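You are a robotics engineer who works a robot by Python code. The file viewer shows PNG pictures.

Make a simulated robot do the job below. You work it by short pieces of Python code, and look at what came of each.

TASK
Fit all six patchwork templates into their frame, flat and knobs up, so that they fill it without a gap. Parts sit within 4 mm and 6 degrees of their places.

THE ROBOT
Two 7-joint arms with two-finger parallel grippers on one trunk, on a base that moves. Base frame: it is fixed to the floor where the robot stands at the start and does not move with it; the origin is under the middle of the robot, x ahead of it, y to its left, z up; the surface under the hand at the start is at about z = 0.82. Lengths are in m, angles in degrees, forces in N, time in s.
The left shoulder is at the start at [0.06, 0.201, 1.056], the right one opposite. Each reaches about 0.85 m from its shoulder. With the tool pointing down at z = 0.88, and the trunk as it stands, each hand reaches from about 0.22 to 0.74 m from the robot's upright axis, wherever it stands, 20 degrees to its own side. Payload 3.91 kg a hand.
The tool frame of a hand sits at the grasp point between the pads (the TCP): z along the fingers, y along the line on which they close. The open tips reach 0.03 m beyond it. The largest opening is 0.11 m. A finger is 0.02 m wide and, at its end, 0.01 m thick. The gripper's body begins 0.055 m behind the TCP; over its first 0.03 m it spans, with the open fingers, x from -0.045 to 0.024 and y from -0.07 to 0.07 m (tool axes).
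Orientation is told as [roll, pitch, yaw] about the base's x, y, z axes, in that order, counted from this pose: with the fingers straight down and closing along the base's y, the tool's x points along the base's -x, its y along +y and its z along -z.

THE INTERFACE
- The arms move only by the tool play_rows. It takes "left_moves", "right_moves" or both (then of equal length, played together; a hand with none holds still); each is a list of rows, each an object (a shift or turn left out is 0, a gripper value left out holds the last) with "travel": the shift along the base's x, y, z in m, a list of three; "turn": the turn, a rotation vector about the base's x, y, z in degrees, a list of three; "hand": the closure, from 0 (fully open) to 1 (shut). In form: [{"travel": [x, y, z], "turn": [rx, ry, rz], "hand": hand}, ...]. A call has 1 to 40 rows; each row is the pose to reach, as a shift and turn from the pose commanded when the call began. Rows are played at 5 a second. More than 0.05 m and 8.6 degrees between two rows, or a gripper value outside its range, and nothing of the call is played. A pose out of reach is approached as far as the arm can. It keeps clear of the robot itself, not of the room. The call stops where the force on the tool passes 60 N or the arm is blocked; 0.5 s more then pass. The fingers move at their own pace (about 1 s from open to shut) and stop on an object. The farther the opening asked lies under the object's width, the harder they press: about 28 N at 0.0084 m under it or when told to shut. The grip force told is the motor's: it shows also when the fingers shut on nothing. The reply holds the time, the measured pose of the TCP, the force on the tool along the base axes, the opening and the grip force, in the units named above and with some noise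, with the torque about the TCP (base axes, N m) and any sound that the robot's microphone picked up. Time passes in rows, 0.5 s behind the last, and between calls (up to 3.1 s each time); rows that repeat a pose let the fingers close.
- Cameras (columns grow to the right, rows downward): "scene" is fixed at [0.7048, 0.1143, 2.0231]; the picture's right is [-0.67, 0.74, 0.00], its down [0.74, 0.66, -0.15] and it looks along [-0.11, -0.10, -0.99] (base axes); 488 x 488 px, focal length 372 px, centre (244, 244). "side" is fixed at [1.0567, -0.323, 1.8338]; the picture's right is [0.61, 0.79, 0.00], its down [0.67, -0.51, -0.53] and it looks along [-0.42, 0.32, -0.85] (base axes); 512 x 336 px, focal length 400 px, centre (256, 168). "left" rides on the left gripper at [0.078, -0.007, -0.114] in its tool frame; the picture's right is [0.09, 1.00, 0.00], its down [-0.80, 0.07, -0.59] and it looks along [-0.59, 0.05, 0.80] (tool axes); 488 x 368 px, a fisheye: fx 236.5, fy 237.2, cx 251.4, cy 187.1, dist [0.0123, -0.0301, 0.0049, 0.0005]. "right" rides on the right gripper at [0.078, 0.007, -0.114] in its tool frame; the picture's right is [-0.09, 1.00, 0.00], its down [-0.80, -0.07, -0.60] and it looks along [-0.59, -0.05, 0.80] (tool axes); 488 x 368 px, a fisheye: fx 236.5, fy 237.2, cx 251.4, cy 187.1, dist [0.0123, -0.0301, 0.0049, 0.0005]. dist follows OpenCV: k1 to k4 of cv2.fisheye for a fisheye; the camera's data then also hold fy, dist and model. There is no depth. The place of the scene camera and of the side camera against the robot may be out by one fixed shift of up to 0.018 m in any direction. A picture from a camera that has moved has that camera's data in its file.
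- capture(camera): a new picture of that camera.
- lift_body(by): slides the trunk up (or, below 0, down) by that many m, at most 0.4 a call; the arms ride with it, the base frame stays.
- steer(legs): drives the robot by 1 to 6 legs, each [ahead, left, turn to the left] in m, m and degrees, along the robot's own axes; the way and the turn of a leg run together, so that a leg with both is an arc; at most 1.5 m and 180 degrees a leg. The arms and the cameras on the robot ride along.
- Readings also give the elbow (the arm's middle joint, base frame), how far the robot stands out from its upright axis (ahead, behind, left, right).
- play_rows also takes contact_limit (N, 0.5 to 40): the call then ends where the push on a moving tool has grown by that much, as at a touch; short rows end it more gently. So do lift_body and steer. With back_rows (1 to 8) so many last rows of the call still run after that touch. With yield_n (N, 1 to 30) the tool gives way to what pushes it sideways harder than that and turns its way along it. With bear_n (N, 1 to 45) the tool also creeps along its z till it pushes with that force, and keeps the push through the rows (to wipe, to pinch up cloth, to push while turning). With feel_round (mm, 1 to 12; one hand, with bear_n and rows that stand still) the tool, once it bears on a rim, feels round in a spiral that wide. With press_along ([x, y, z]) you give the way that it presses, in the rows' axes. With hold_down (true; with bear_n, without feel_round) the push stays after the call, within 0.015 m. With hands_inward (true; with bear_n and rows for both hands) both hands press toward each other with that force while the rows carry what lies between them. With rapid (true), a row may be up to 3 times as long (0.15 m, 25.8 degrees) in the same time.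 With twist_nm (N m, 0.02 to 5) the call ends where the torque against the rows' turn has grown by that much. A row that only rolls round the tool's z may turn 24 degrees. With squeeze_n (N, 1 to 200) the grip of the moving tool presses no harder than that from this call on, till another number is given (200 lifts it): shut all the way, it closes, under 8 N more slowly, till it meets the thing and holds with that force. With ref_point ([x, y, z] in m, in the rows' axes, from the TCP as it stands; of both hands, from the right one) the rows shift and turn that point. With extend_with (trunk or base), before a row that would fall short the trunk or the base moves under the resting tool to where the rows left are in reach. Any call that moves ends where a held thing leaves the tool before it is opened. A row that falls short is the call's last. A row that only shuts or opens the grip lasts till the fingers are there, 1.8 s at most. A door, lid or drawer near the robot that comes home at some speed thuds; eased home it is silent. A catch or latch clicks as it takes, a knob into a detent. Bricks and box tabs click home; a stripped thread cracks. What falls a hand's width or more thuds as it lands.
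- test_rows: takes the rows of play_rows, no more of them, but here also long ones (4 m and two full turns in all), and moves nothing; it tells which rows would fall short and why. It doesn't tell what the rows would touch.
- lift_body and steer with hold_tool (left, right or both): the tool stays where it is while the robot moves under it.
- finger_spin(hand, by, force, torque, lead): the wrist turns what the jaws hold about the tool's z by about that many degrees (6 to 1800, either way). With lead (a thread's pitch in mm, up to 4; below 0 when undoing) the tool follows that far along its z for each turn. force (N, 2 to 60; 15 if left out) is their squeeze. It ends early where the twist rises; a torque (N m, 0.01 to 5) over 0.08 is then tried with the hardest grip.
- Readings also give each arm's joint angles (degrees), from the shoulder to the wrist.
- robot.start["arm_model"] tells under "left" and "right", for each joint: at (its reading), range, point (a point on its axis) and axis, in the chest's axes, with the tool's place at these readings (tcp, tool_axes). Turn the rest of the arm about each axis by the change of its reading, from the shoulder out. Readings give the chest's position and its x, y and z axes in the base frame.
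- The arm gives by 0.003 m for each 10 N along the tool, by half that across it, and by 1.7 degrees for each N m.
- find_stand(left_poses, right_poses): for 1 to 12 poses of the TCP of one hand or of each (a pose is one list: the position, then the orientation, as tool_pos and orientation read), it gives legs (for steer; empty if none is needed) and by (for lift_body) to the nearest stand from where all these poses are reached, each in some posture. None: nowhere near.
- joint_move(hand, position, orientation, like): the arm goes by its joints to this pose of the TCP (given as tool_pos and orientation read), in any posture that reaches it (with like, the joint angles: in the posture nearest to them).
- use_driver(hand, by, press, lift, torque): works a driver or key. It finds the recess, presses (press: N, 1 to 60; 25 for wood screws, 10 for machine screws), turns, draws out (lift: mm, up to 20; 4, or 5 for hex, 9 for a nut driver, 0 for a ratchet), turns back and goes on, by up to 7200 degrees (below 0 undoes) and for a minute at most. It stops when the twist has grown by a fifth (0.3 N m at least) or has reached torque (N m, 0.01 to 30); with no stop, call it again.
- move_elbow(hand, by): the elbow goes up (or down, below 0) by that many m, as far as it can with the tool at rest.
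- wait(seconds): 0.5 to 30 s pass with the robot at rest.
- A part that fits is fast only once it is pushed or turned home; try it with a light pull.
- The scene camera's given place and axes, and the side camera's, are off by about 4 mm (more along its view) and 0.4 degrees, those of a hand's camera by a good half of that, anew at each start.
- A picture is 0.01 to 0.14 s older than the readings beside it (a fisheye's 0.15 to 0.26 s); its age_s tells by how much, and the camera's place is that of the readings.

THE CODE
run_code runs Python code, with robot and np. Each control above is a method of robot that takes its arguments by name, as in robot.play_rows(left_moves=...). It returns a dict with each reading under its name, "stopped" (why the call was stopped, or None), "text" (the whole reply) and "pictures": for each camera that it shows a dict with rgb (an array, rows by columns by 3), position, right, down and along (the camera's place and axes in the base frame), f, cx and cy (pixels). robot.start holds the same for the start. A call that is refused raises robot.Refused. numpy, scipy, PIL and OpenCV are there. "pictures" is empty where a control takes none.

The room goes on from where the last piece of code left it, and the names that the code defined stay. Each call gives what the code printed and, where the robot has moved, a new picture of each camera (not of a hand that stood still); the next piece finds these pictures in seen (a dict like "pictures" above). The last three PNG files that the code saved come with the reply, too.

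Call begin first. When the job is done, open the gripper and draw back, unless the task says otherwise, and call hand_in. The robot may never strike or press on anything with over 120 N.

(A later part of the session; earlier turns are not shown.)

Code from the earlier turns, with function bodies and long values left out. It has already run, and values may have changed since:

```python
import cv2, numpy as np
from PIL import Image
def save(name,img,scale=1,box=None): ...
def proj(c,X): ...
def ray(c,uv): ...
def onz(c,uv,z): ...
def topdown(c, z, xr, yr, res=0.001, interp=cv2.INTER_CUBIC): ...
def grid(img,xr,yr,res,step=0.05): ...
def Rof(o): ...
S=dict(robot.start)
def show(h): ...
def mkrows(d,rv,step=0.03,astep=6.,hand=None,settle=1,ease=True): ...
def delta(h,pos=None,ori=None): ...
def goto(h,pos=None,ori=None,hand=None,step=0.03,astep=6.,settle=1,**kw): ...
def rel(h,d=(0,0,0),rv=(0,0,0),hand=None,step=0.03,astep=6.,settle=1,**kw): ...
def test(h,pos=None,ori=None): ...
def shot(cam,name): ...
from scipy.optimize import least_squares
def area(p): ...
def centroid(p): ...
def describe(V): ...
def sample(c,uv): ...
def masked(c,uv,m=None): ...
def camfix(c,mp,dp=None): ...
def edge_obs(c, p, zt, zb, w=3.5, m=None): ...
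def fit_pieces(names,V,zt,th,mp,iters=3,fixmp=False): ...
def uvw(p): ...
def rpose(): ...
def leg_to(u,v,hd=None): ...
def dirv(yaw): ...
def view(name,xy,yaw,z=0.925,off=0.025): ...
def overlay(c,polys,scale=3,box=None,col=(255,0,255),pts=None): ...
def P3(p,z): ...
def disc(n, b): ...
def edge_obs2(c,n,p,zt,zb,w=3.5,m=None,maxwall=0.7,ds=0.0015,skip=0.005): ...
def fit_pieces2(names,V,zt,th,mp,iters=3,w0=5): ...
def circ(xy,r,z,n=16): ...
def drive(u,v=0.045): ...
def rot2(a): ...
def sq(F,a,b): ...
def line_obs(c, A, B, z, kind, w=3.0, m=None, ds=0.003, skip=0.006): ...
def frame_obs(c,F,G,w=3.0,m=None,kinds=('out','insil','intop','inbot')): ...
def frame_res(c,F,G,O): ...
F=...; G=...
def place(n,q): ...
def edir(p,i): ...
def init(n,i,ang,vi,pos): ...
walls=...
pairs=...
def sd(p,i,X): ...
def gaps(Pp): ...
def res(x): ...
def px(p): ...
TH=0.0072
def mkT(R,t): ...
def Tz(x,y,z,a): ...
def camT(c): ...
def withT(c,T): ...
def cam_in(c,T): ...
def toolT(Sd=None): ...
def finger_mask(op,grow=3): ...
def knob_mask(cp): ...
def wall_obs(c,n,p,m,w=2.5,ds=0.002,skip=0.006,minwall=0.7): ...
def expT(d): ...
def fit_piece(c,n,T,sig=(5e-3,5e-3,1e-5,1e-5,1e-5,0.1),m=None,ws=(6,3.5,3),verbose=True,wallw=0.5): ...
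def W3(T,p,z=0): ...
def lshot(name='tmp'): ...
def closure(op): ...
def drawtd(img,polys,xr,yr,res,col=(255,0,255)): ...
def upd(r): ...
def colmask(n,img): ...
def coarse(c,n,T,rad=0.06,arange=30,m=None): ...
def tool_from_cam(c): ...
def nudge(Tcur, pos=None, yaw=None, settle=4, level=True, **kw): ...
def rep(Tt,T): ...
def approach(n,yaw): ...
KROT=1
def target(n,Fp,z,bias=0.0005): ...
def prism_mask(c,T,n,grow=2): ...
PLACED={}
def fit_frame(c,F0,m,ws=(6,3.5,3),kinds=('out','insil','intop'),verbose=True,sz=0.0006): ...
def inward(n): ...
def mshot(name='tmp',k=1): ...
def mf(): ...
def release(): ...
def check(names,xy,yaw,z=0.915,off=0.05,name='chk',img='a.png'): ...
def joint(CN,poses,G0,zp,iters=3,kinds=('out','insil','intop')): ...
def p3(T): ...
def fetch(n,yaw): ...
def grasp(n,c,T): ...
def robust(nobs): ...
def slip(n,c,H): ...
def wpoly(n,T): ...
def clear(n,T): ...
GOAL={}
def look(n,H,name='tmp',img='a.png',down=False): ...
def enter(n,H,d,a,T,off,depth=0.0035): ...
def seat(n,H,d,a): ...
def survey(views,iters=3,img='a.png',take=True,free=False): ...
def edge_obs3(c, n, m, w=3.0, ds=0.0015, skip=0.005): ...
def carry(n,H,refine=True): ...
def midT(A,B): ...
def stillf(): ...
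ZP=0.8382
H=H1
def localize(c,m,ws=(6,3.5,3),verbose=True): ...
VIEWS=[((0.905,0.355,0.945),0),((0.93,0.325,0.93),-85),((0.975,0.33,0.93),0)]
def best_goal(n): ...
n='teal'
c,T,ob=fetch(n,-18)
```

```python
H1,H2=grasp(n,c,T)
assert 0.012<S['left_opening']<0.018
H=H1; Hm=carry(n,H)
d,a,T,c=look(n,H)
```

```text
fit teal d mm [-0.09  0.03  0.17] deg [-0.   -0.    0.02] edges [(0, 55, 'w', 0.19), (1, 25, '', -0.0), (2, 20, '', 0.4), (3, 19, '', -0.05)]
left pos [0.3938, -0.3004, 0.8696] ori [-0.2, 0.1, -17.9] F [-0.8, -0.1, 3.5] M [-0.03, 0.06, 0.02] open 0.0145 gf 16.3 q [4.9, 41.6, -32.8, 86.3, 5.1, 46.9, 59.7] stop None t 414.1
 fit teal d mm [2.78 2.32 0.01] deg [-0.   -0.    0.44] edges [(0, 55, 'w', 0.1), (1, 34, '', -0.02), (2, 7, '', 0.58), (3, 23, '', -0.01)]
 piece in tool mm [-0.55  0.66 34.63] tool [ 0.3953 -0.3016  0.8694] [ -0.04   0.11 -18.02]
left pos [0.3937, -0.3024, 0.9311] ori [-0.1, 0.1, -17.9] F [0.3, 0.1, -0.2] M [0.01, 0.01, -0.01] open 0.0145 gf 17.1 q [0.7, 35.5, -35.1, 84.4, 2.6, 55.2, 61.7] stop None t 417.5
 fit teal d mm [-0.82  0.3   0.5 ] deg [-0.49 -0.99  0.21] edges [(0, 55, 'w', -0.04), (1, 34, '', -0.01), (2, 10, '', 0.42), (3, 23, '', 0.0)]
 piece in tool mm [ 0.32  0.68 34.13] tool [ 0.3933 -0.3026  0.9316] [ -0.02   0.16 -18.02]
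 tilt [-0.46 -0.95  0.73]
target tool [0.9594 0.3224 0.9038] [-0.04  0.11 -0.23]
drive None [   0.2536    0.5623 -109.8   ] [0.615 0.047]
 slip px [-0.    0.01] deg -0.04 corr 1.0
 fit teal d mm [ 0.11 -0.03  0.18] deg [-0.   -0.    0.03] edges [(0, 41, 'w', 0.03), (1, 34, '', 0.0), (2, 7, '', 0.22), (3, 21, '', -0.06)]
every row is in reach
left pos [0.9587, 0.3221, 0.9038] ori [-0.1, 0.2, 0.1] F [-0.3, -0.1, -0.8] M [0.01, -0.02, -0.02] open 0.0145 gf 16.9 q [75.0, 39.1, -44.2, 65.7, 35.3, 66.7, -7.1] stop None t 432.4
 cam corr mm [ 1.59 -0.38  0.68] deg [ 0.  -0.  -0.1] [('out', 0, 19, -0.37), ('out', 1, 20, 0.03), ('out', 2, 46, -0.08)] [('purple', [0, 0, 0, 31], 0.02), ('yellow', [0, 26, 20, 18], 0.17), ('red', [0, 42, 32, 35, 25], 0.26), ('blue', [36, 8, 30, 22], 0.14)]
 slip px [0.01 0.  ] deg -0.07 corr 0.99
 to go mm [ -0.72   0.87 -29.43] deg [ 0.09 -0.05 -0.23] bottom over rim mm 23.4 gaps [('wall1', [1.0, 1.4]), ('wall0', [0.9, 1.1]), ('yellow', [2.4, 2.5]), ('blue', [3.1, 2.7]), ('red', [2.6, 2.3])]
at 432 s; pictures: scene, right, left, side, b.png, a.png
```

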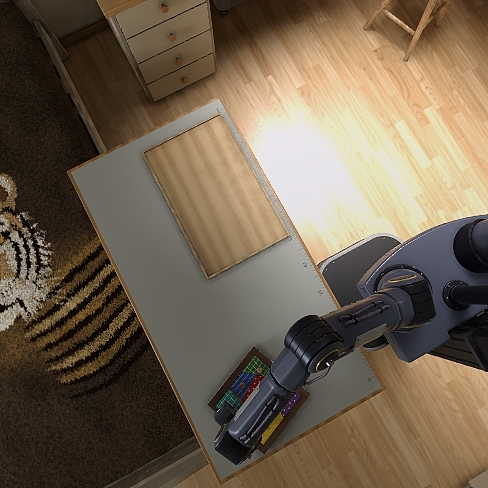

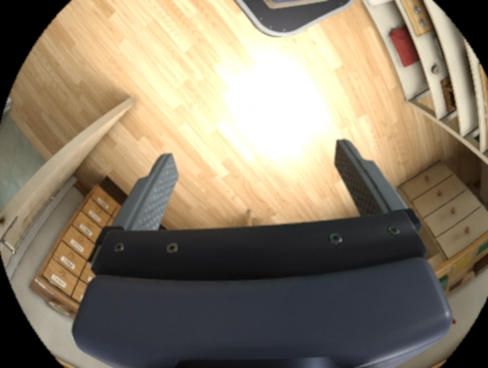

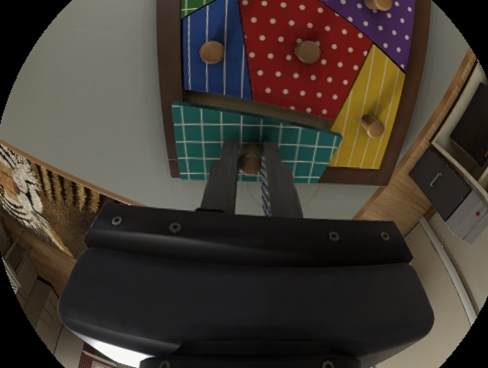

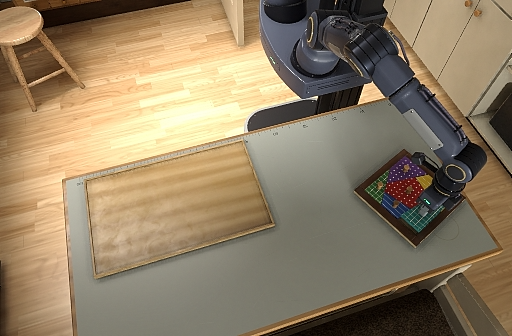

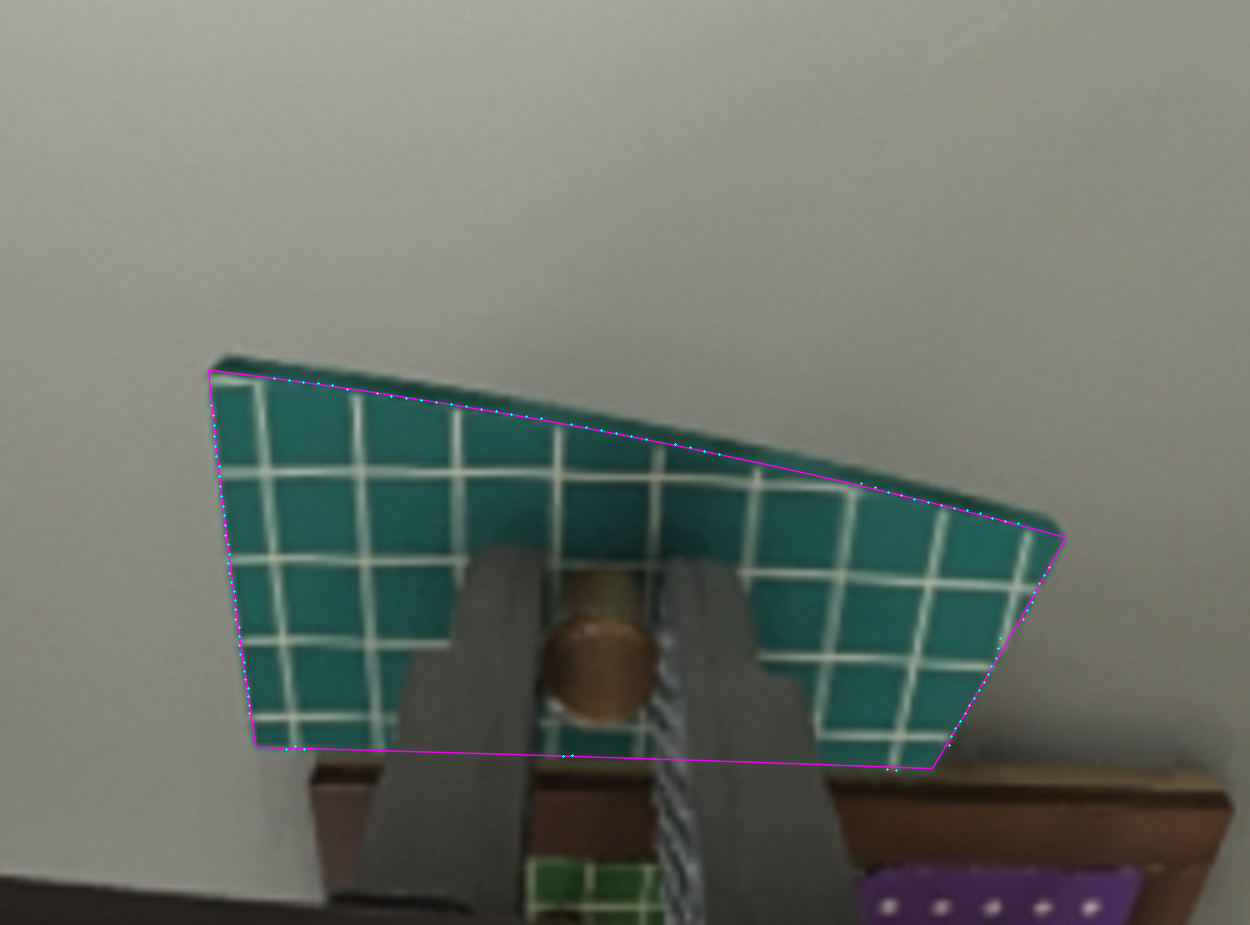

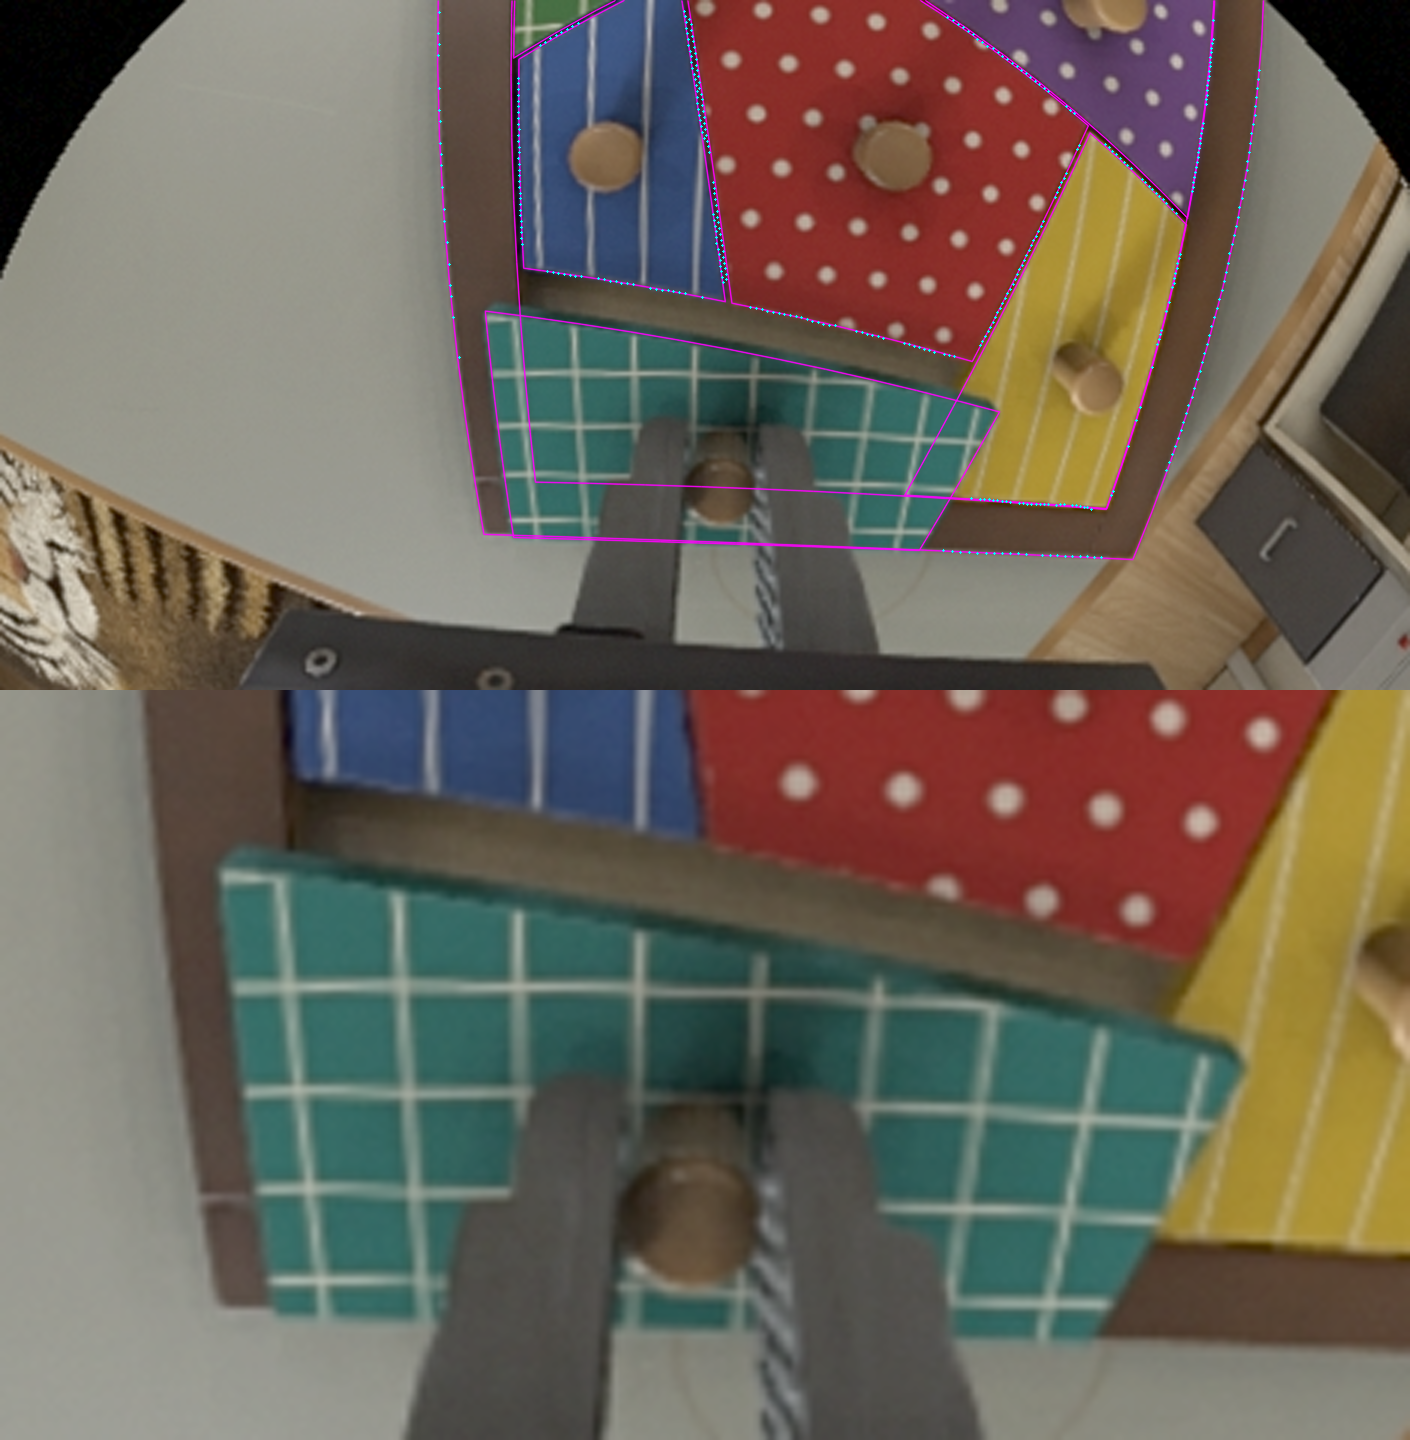

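```python
GOAL[n][0,3]-=0.0003
dd=d.copy(); dd[0]-=0.0003; dd[2]=-(T[2,3]-TH-G[4]-0.0035)
rel('left',dd,a,step=0.005,settle=3,contact_limit=3)
for i in range(5):
    d,a,T,c=look(n,H,n+'_rim')
    if np.linalg.norm(d[:2])<0.00035 and abs(a[2])<0.2: break
    dd=d*0.85; dd[2]=-(T[2,3]-TH-G[4]-0.0032)*0.7
    rel('left',dd,a*0.6,settle=4)
stillf()
```

```text
cam corr mm [ 0.28  0.61 -1.22] deg [-0.  0.  0.] [('out', 0, 6, -0.34), ('out', 1, 12, 0.04), ('out', 2, 40, -0.1)] [('purple', [0, 0, 0, 26], 0.05), ('yellow', [0, 28, 21, 19], 0.18), ('red', [0, 44, 0, 36, 22], 0.38), ('blue', [34, 8, 30], 0.11)]
 slip px [0.01 0.  ] deg -0.08 corr 0.99
 to go mm [-0.11  0.3  -8.52] deg [ 0.07 -0.12 -0.26] bottom over rim mm 2.5 gaps [('wall1', [1.9, 2.3]), ('wall0', [1.5, 1.8]), ('yellow', [2.0, 2.2]), ('blue', [2.1, 1.7]), ('red', [1.6, 1.3])]
 cam corr mm [ 1.19 -0.89 -0.33] deg [-0.01 -0.01 -0.07] [('out', 0, 28, -0.11), ('out', 1, 26, -0.02), ('out', 2, 40, -0.08)] [('purple', [0, 0, 0, 26], 0.03), ('yellow', [0, 23, 12, 19], 0.23), ('red', [0, 42, 0, 36, 21], 0.38), ('blue', [35, 8, 30], 0.15)]
 slip px [0.01 0.  ] deg -0.08 corr 0.99
 to go mm [-0.4  -0.1  -9.59] deg [-0.26  0.19  0.23] bottom over rim mm 3.6 gaps [('wall1', [2.0, 1.6]), ('wall0', [2.2, 1.9]), ('yellow', [1.7, 1.5]), ('blue', [1.9, 1.9]), ('red', [1.9, 2.1])]
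 cam corr mm [ 1.18 -0.89 -0.44] deg [-0.   -0.01 -0.08] [('out', 0, 10, -0.21), ('out', 1, 14, 0.01), ('out', 2, 40, -0.06)] [('purple', [0, 0, 0, 26], -0.02), ('yellow', [0, 24, 10, 19], 0.18), ('red', [0, 43, 0, 36, 21], 0.36), ('blue', [35, 8, 30], 0.1)]
 slip px [0.01 0.  ] deg -0.08 corr 0.99
 to go mm [-0.38 -0.11 -9.47] deg [-0.27  0.19  0.24] bottom over rim mm 3.5 gaps [('wall1', [2.1, 1.6]), ('wall0', [2.2, 1.9]), ('yellow', [1.6, 1.5]), ('blue', [1.8, 1.9]), ('red', [1.8, 2.1])]
 cam corr mm [ 0.76 -0.16 -0.29] deg [0.02 0.   0.02] [('out', 1, 17, 0.06), ('out', 2, 41, -0.1)] [('purple', [0, 0, 0, 27], -0.05), ('yellow', [0, 18, 21, 19], 0.19), ('red', [0, 44, 0, 37, 23], 0.34), ('blue', [36, 8, 30], 0.06)]
 slip px [0.01 0.  ] deg -0.09 corr 0.99
 to go mm [ 0.89 -0.58 -9.37] deg [ 0.02 -0.19 -0.27] bottom over rim mm 3.4 gaps [('wall1', [2.8, 3.3]), ('wall0', [2.4, 2.7]), ('yellow', [1.4, 1.6]), ('blue', [1.0, 0.6]), ('red', [0.6, 0.2])]
 cam corr mm [ 0.77  0.13 -0.9 ] deg [ 0.   -0.01 -0.02] [('out', 0, 11, -0.18), ('out', 1, 15, -0.09), ('out', 2, 40, -0.12)] [('purple', [0, 0, 0, 26], 0.03), ('yellow', [0, 26, 15, 18], 0.2), ('red', [0, 43, 0, 36, 23], 0.35), ('blue', [36, 8, 30], 0.09)]
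 slip px [0.01 0.  ] deg -0.1 corr 0.99
 to go mm [ 0.2   0.76 -9.31] deg [ 0.41 -0.04 -0.26] bottom over rim mm 3.3 gaps [('wall1', [2.2, 2.7]), ('wall0', [1.0, 1.3]), ('yellow', [2.5, 2.7]), ('blue', [1.9, 1.4]), ('red', [1.4, 1.1])]
force [0.46, 0.15, -0.45] moment [0.0, 0.02, 0.02]
at 441 s; pictures: scene, left, side, a.png
```

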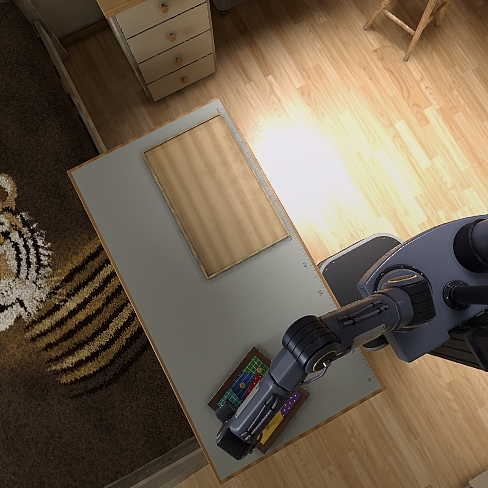

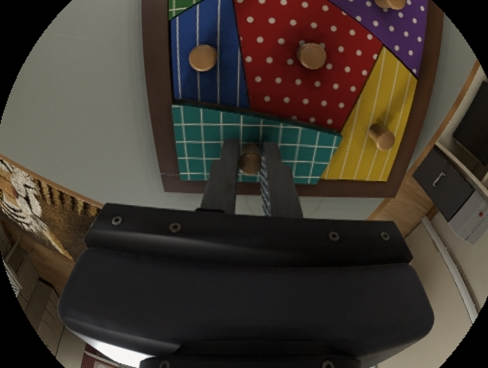

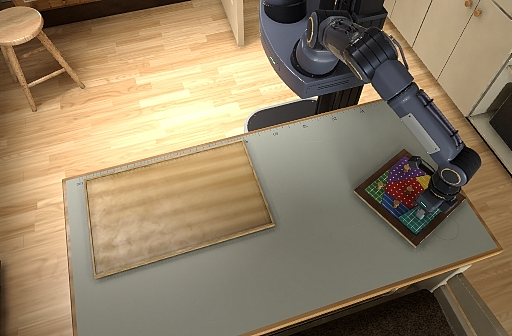

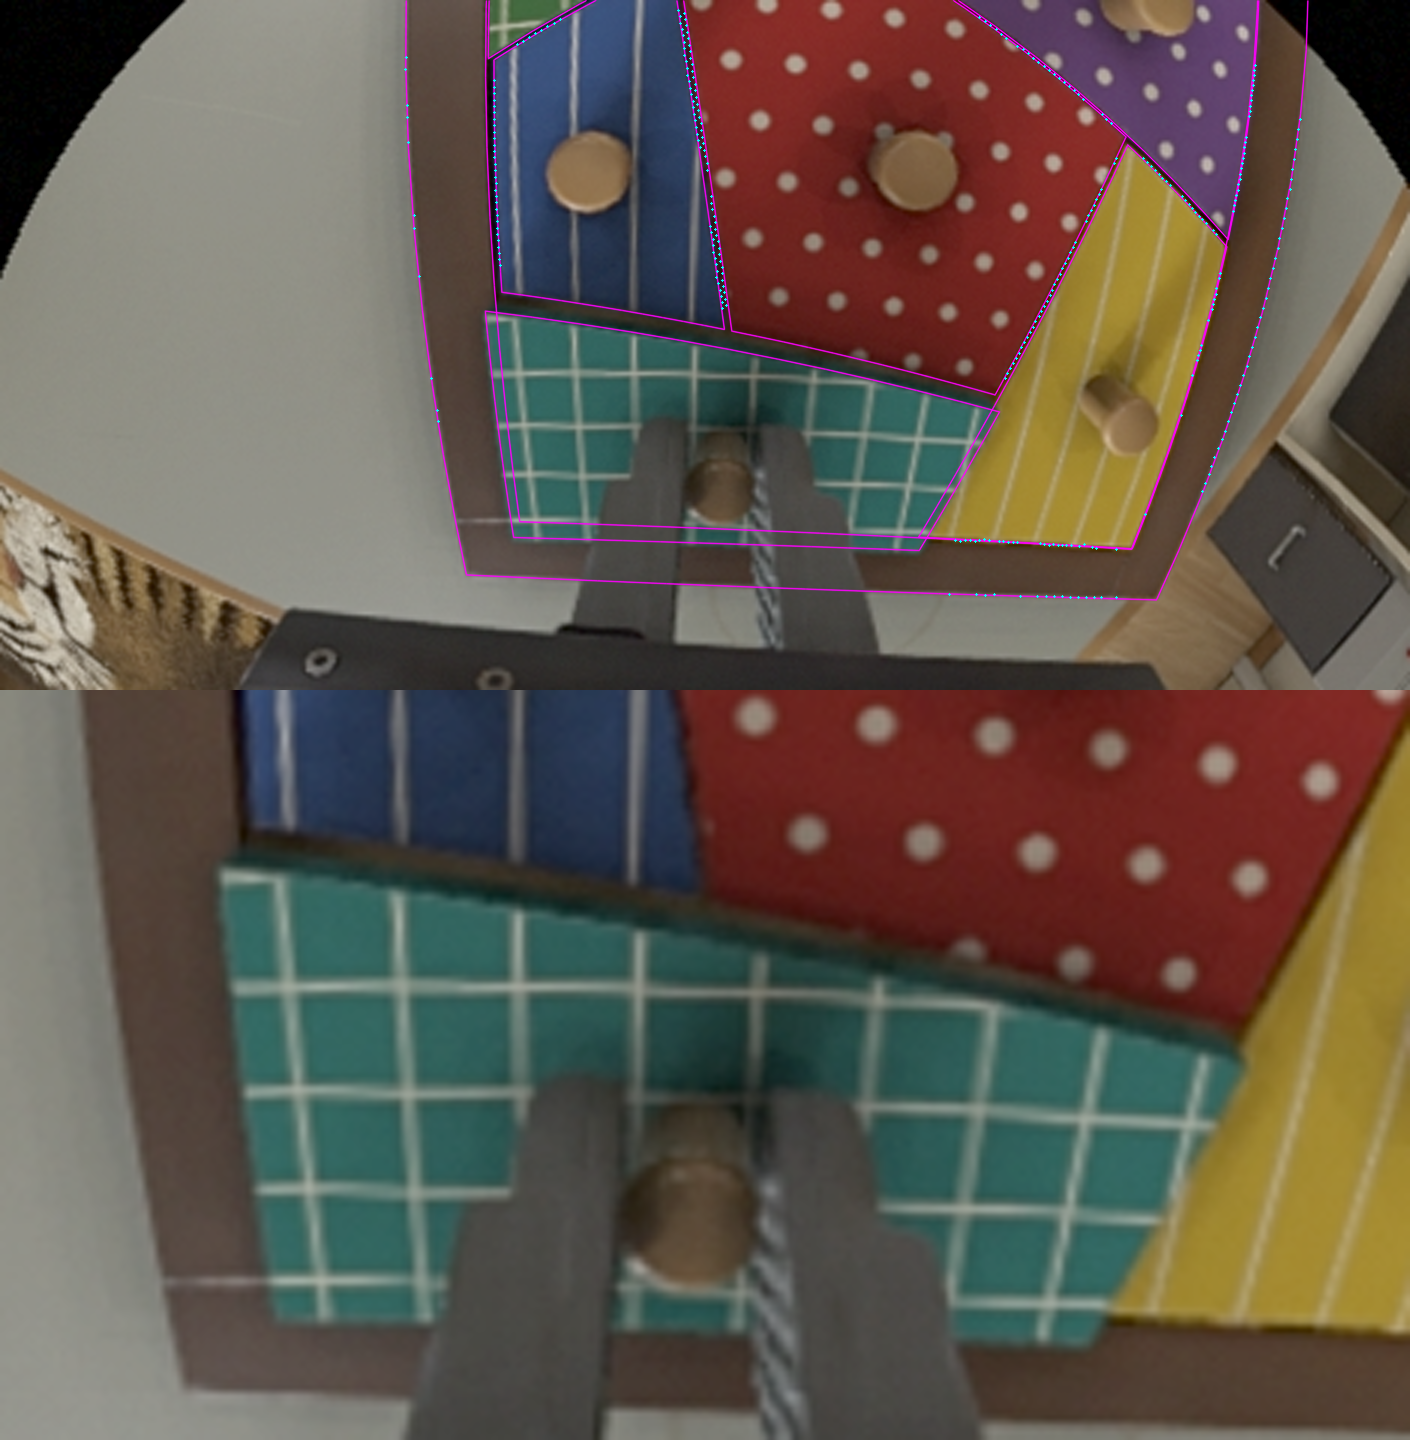

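```python
d,a,T,c=look(n,H,n+'_rim',img=None)
r=rel('left',(d[0]*0.5,d[1]*0.5,-0.007),step=0.0007,settle=2,contact_limit=3); stillf()
d,a,T,c=look(n,H,n+'_in')
```

```text
cam corr mm [ 0.7  -0.89 -1.6 ] deg [-0.01  0.02  0.07] [('out', 0, 21, -0.19), ('out', 1, 23, 0.05), ('out', 2, 41, -0.08)] [('purple', [0, 0, 0, 26], -0.01), ('yellow', [0, 23, 21, 18], 0.2), ('red', [0, 44, 0, 37, 22], 0.41), ('blue', [35, 8, 30], 0.13)]
 slip px [0.01 0.01] deg -0.1 corr 0.99
 to go mm [ 0.3  -0.59 -9.04] deg [0.05 0.38 0.23] bottom over rim mm 3.0 gaps [('wall1', [2.7, 2.3]), ('wall0', [2.7, 2.4]), ('yellow', [1.3, 1.2]), ('blue', [1.1, 1.1]), ('red', [1.1, 1.4])]
force [-0.14, -0.17, -0.4] moment [-0.01, -0.01, 0.01]
 cam corr mm [ 0.08  0.79 -0.52] deg [-0.    0.01 -0.03] [('out', 0, 13, -0.23), ('out', 1, 18, 0.12), ('out', 2, 38, -0.1)] [('purple', [0, 0, 0, 22], -0.07), ('yellow', [0, 22, 23, 18], 0.19), ('red', [0, 43, 0, 36, 20], 0.36), ('blue', [35, 7, 30], 0.14)]
 slip px [0.   0.01] deg -0.11 corr 0.99
 to go mm [-0.73  0.21 -1.99] deg [0.07 0.44 0.25] bottom over rim mm -4.0 gaps [('wall1', [1.7, 1.2]), ('wall0', [1.9, 1.6]), ('yellow', [1.9, 1.7]), ('blue', [2.2, 2.3]), ('red', [2.2, 2.5])]
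at 444 s; pictures: scene, left, side, a.png
```

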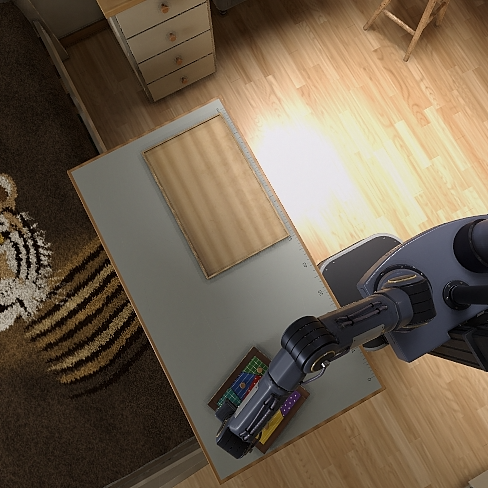

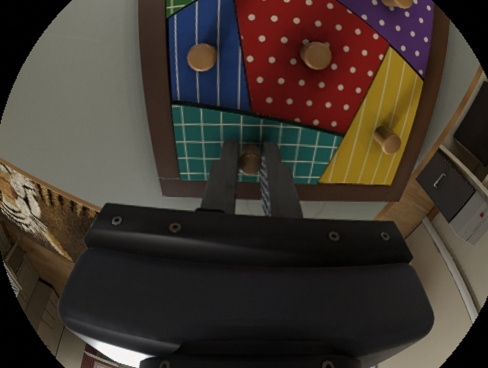

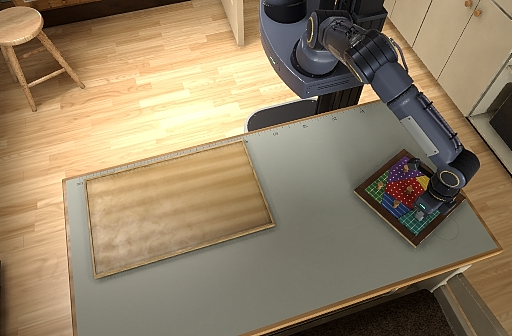

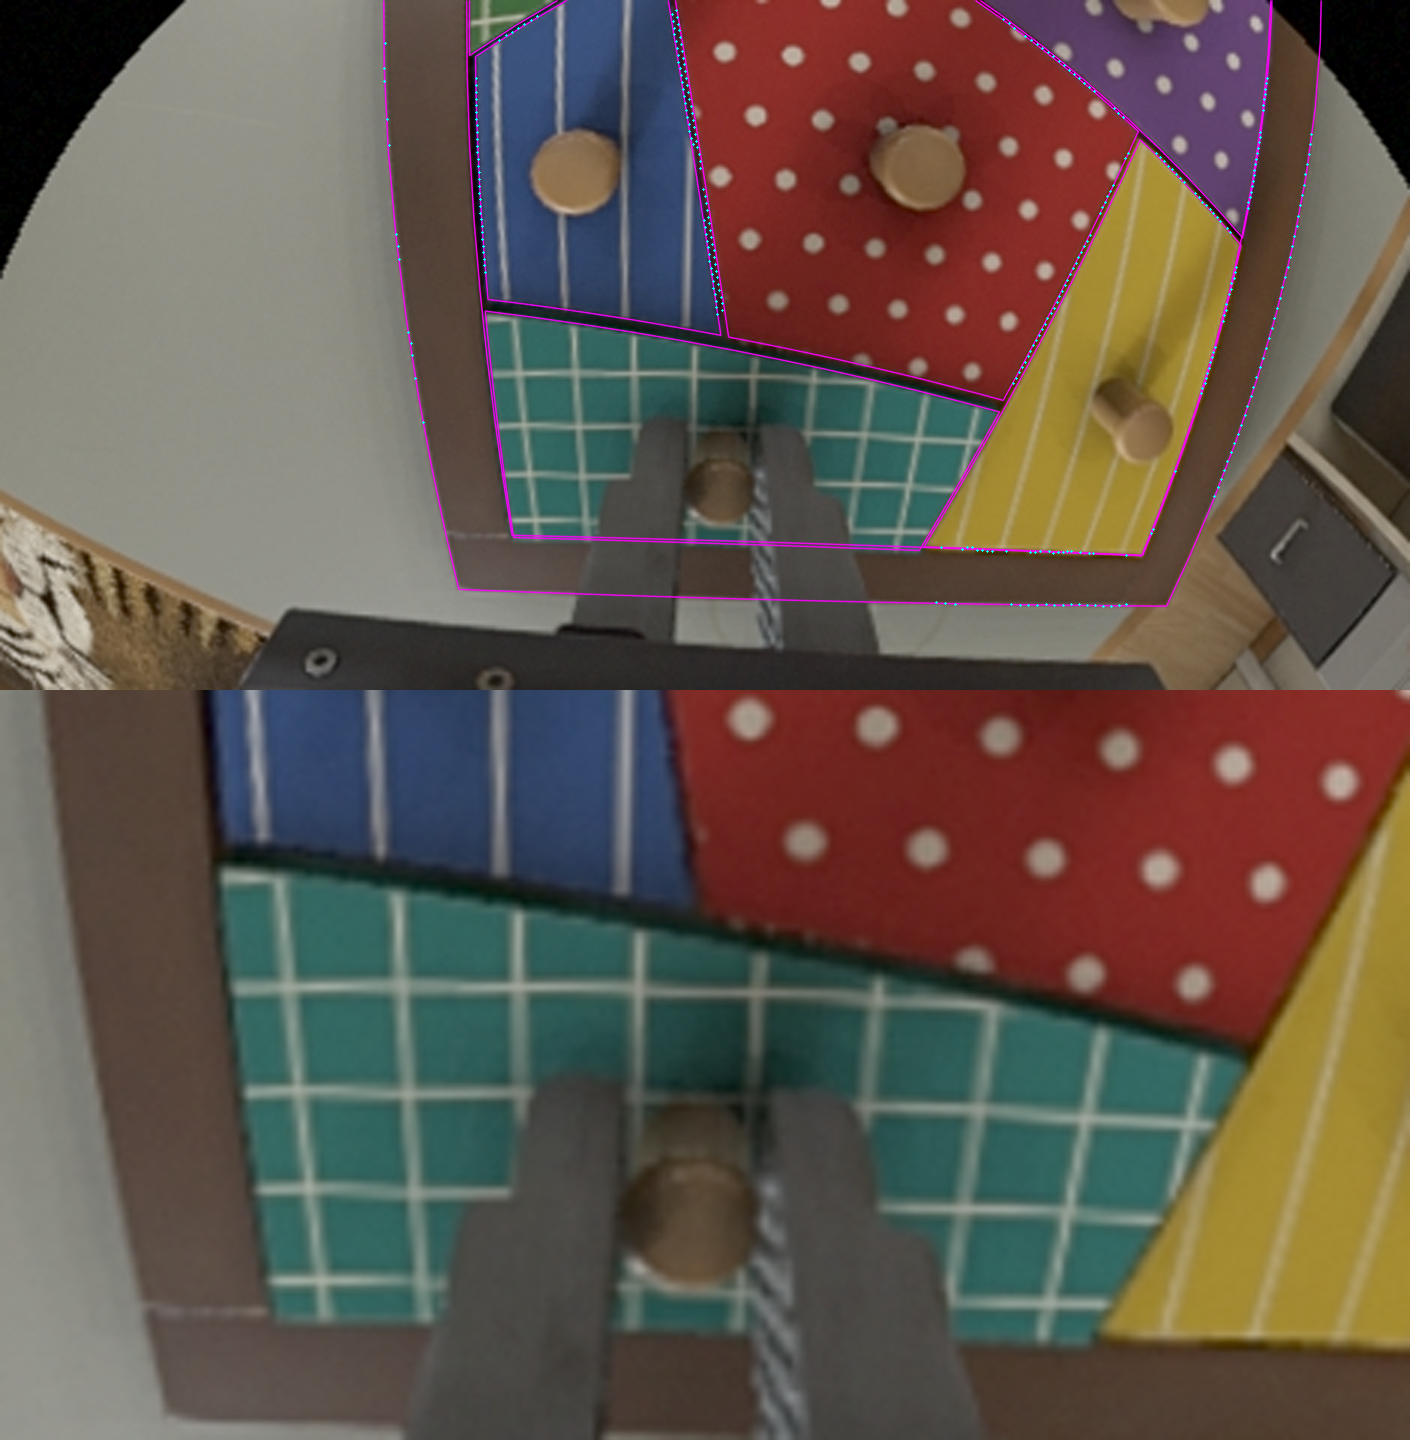

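```python
r=rel('left',(-0.0003,0,-0.006),step=0.001,settle=0,contact_limit=3); stillf()
d,a,T,c=look(n,H,n+'_down',down=True)
```

```text
STOPPED stopped in row 7 (left hand): the force on the tool changed by as much as was asked; the commanded pose now lies on the row's line, as far along as the tool got
force [0.25, -0.09, 0.34] moment [0.0, -0.03, -0.02]
 cam corr mm [ 0.56 -0.95 -0.83] deg [-0.01  0.01 -0.06] [('out', 0, 13, -0.28), ('out', 1, 19, 0.03), ('out', 2, 36, -0.07)] [('purple', [0, 0, 0, 21], -0.02), ('yellow', [0, 28, 6, 18], 0.2), ('red', [0, 42, 0, 36, 20], 0.26), ('blue', [26, 7, 30], 0.06)]
 slip px [ 0.   -0.08] deg -0.17 corr 0.97
 top over ZP mm -0.4
 to go mm [ 0.04 -0.28  0.  ] deg [0.07 0.38 0.29] bottom over rim mm -6.0 gaps [('wall1', [2.5, 2.0]), ('wall0', [2.4, 2.1]), ('yellow', [1.6, 1.4]), ('blue', [1.3, 1.4]), ('red', [1.4, 1.7])]
at 447 s; pictures: scene, side, a.png
```

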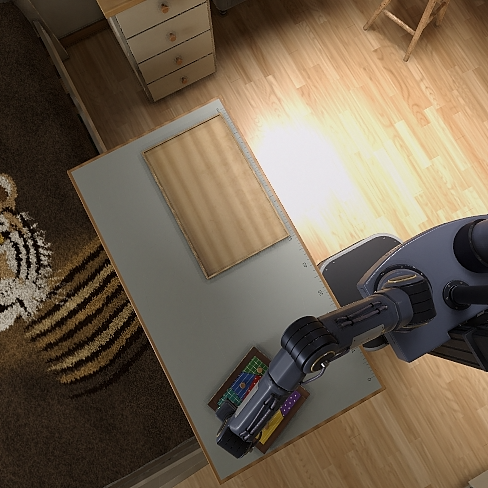

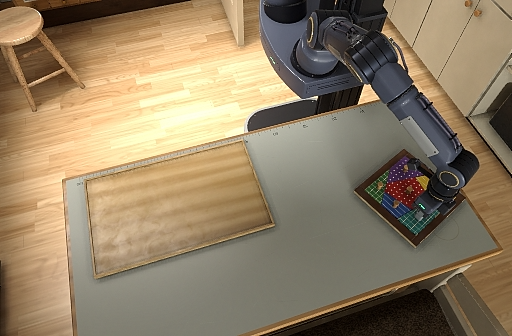

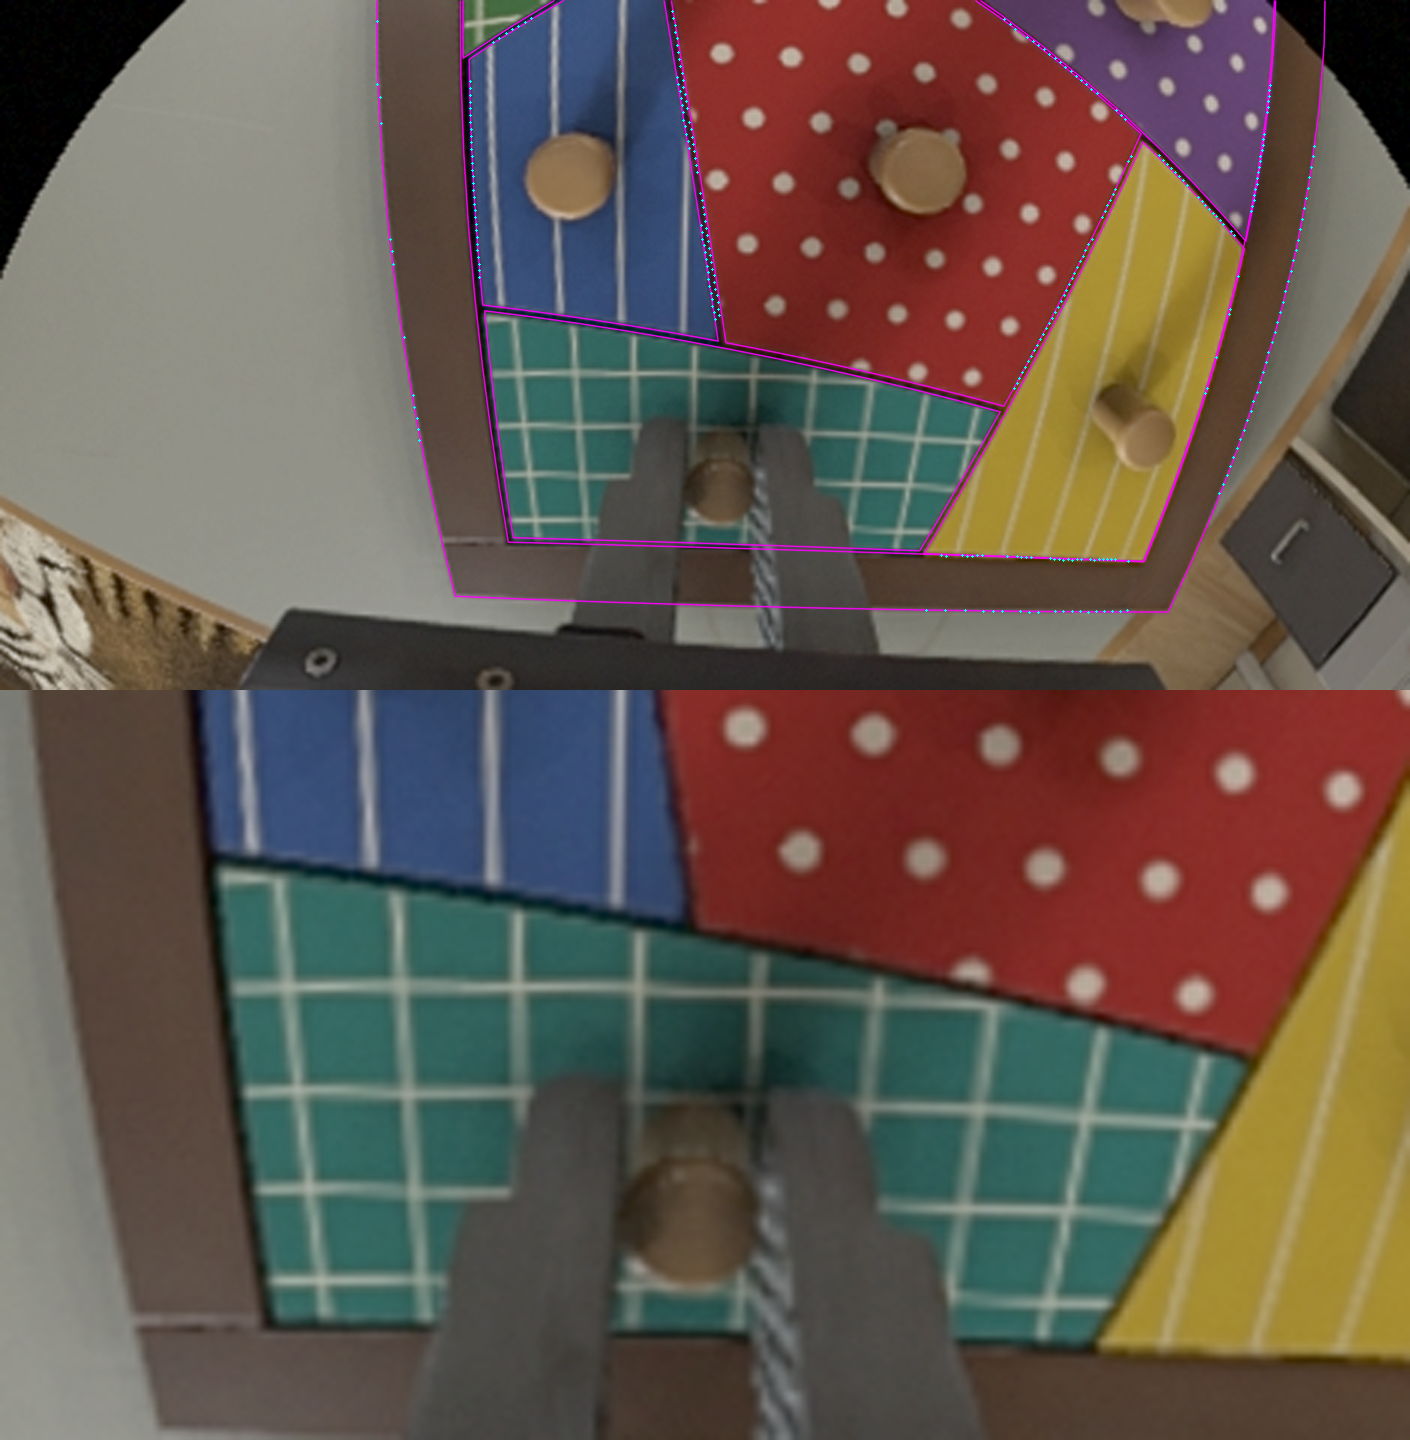

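```python
release(); PLACED[n]=Tz(T[0,3],T[1,3],ZP,p3(T)[2])
VIEWS=[((0.915,0.355,0.965),0),((0.90,0.335,0.94),-85),((0.975,0.33,0.93),0),((0.87,0.37,0.94),70)]
for p,yw in VIEWS: print(test('left',p,[0,0,yw]))
cs=survey(VIEWS)
for k in PLACED:
    Tg=target(k,F,ZP,0); print(k,'from even layout: mm',round(np.linalg.norm(PLACED[k][:2,3]-Tg[:2,3])*1000,2),'worst corner mm',round(np.linalg.norm(wpoly(k,PLACED[k])-wpoly(k,Tg),axis=1).max()*1000,2))
# slanting view of the knob tops as a check of height and flatness
ims=[]
for j in (1,3):
    cb=dict(cs[j]); cb['rgb']=np.clip(255*(cb['rgb']/255.)**0.7,0,255).astype(np.uint8)
    ims.append(overlay(cb,[circ(Tk[:2,3],0.0078,ZP+0.0195) for Tk in PLACED.values()],4,(90,0,420,215)))
Image.fromarray(ims[0]).save('b.png'); Image.fromarray(ims[1]).save('c.png')
```

```text
left pos [0.957, 0.3239, 0.8733] ori [0.0, -0.2, -0.4] F [0.2, -0.2, 0.1] M [0.02, -0.03, 0.04] open 0.0344 gf 0.1 q [75.6, 41.4, -42.7, 67.1, 36.4, 62.8, -8.5] stop None t 449.1
every row is in reach
every row is in reach
every row is in reach
every row is in reach
n 2499 med 0.175
green off mm [-0.07  0.26] deg -0.07 [3, 90, 90] [('wall3', [0.9, 0.8]), ('wall0', [1.2, 1.1]), ('purple', [1.7, 1.5]), ('red', [1.5, 1.5]), ('blue', [1.3, 1.1])]
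purple off mm [-0.08  0.29] deg -0.31 [98, 84, 136, 100] [('wall2', [0.9, 0.4]), ('wall3', [1.0, 0.7]), ('yellow', [1.7, 1.8]), ('red', [0.8, 1.2]), ('green', [1.7, 1.5])]
yellow off mm [-0.33  0.19] deg -0.13 [62, 110, 120, 75] [('wall1', [1.3, 1.1]), ('wall2', [0.8, 0.6]), ('teal', [2.4, 2.4]), ('red', [1.4, 1.6]), ('purple', [1.7, 1.8])]
red off mm [-1.04  0.92] deg 0.01 [30, 167, 120, 139, 140] [('yellow', [1.4, 1.6]), ('purple', [0.8, 1.2]), ('green', [1.5, 1.5]), ('blue', [1.2, 1.6]), ('teal', [2.1, 2.2])]
blue off mm [-1.47  1.26] deg -0.24 [59, 50, 60, 82] [('wall0', [2.3, 2.1]), ('green', [1.3, 1.1]), ('red', [1.2, 1.6]), ('teal', [2.4, 2.3])]
teal off mm [-0.96  0.11] deg -0.15 [0, 89, 156, 42] [('wall1', [2.0, 1.7]), ('wall0', [1.1, 1.0]), ('yellow', [2.4, 2.4]), ('blue', [2.4, 2.3]), ('red', [2.1, 2.2])]
green from even layout: mm 0.6 worst corner mm 0.66
purple from even layout: mm 0.97 worst corner mm 1.26
yellow from even layout: mm 0.72 worst corner mm 0.87
red from even layout: mm 1.39 worst corner mm 1.4
blue from even layout: mm 1.63 worst corner mm 1.77
teal from even layout: mm 0.57 worst corner mm 0.72
at 466 s; pictures: scene, left, side, a.png, b.png, c.png
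```

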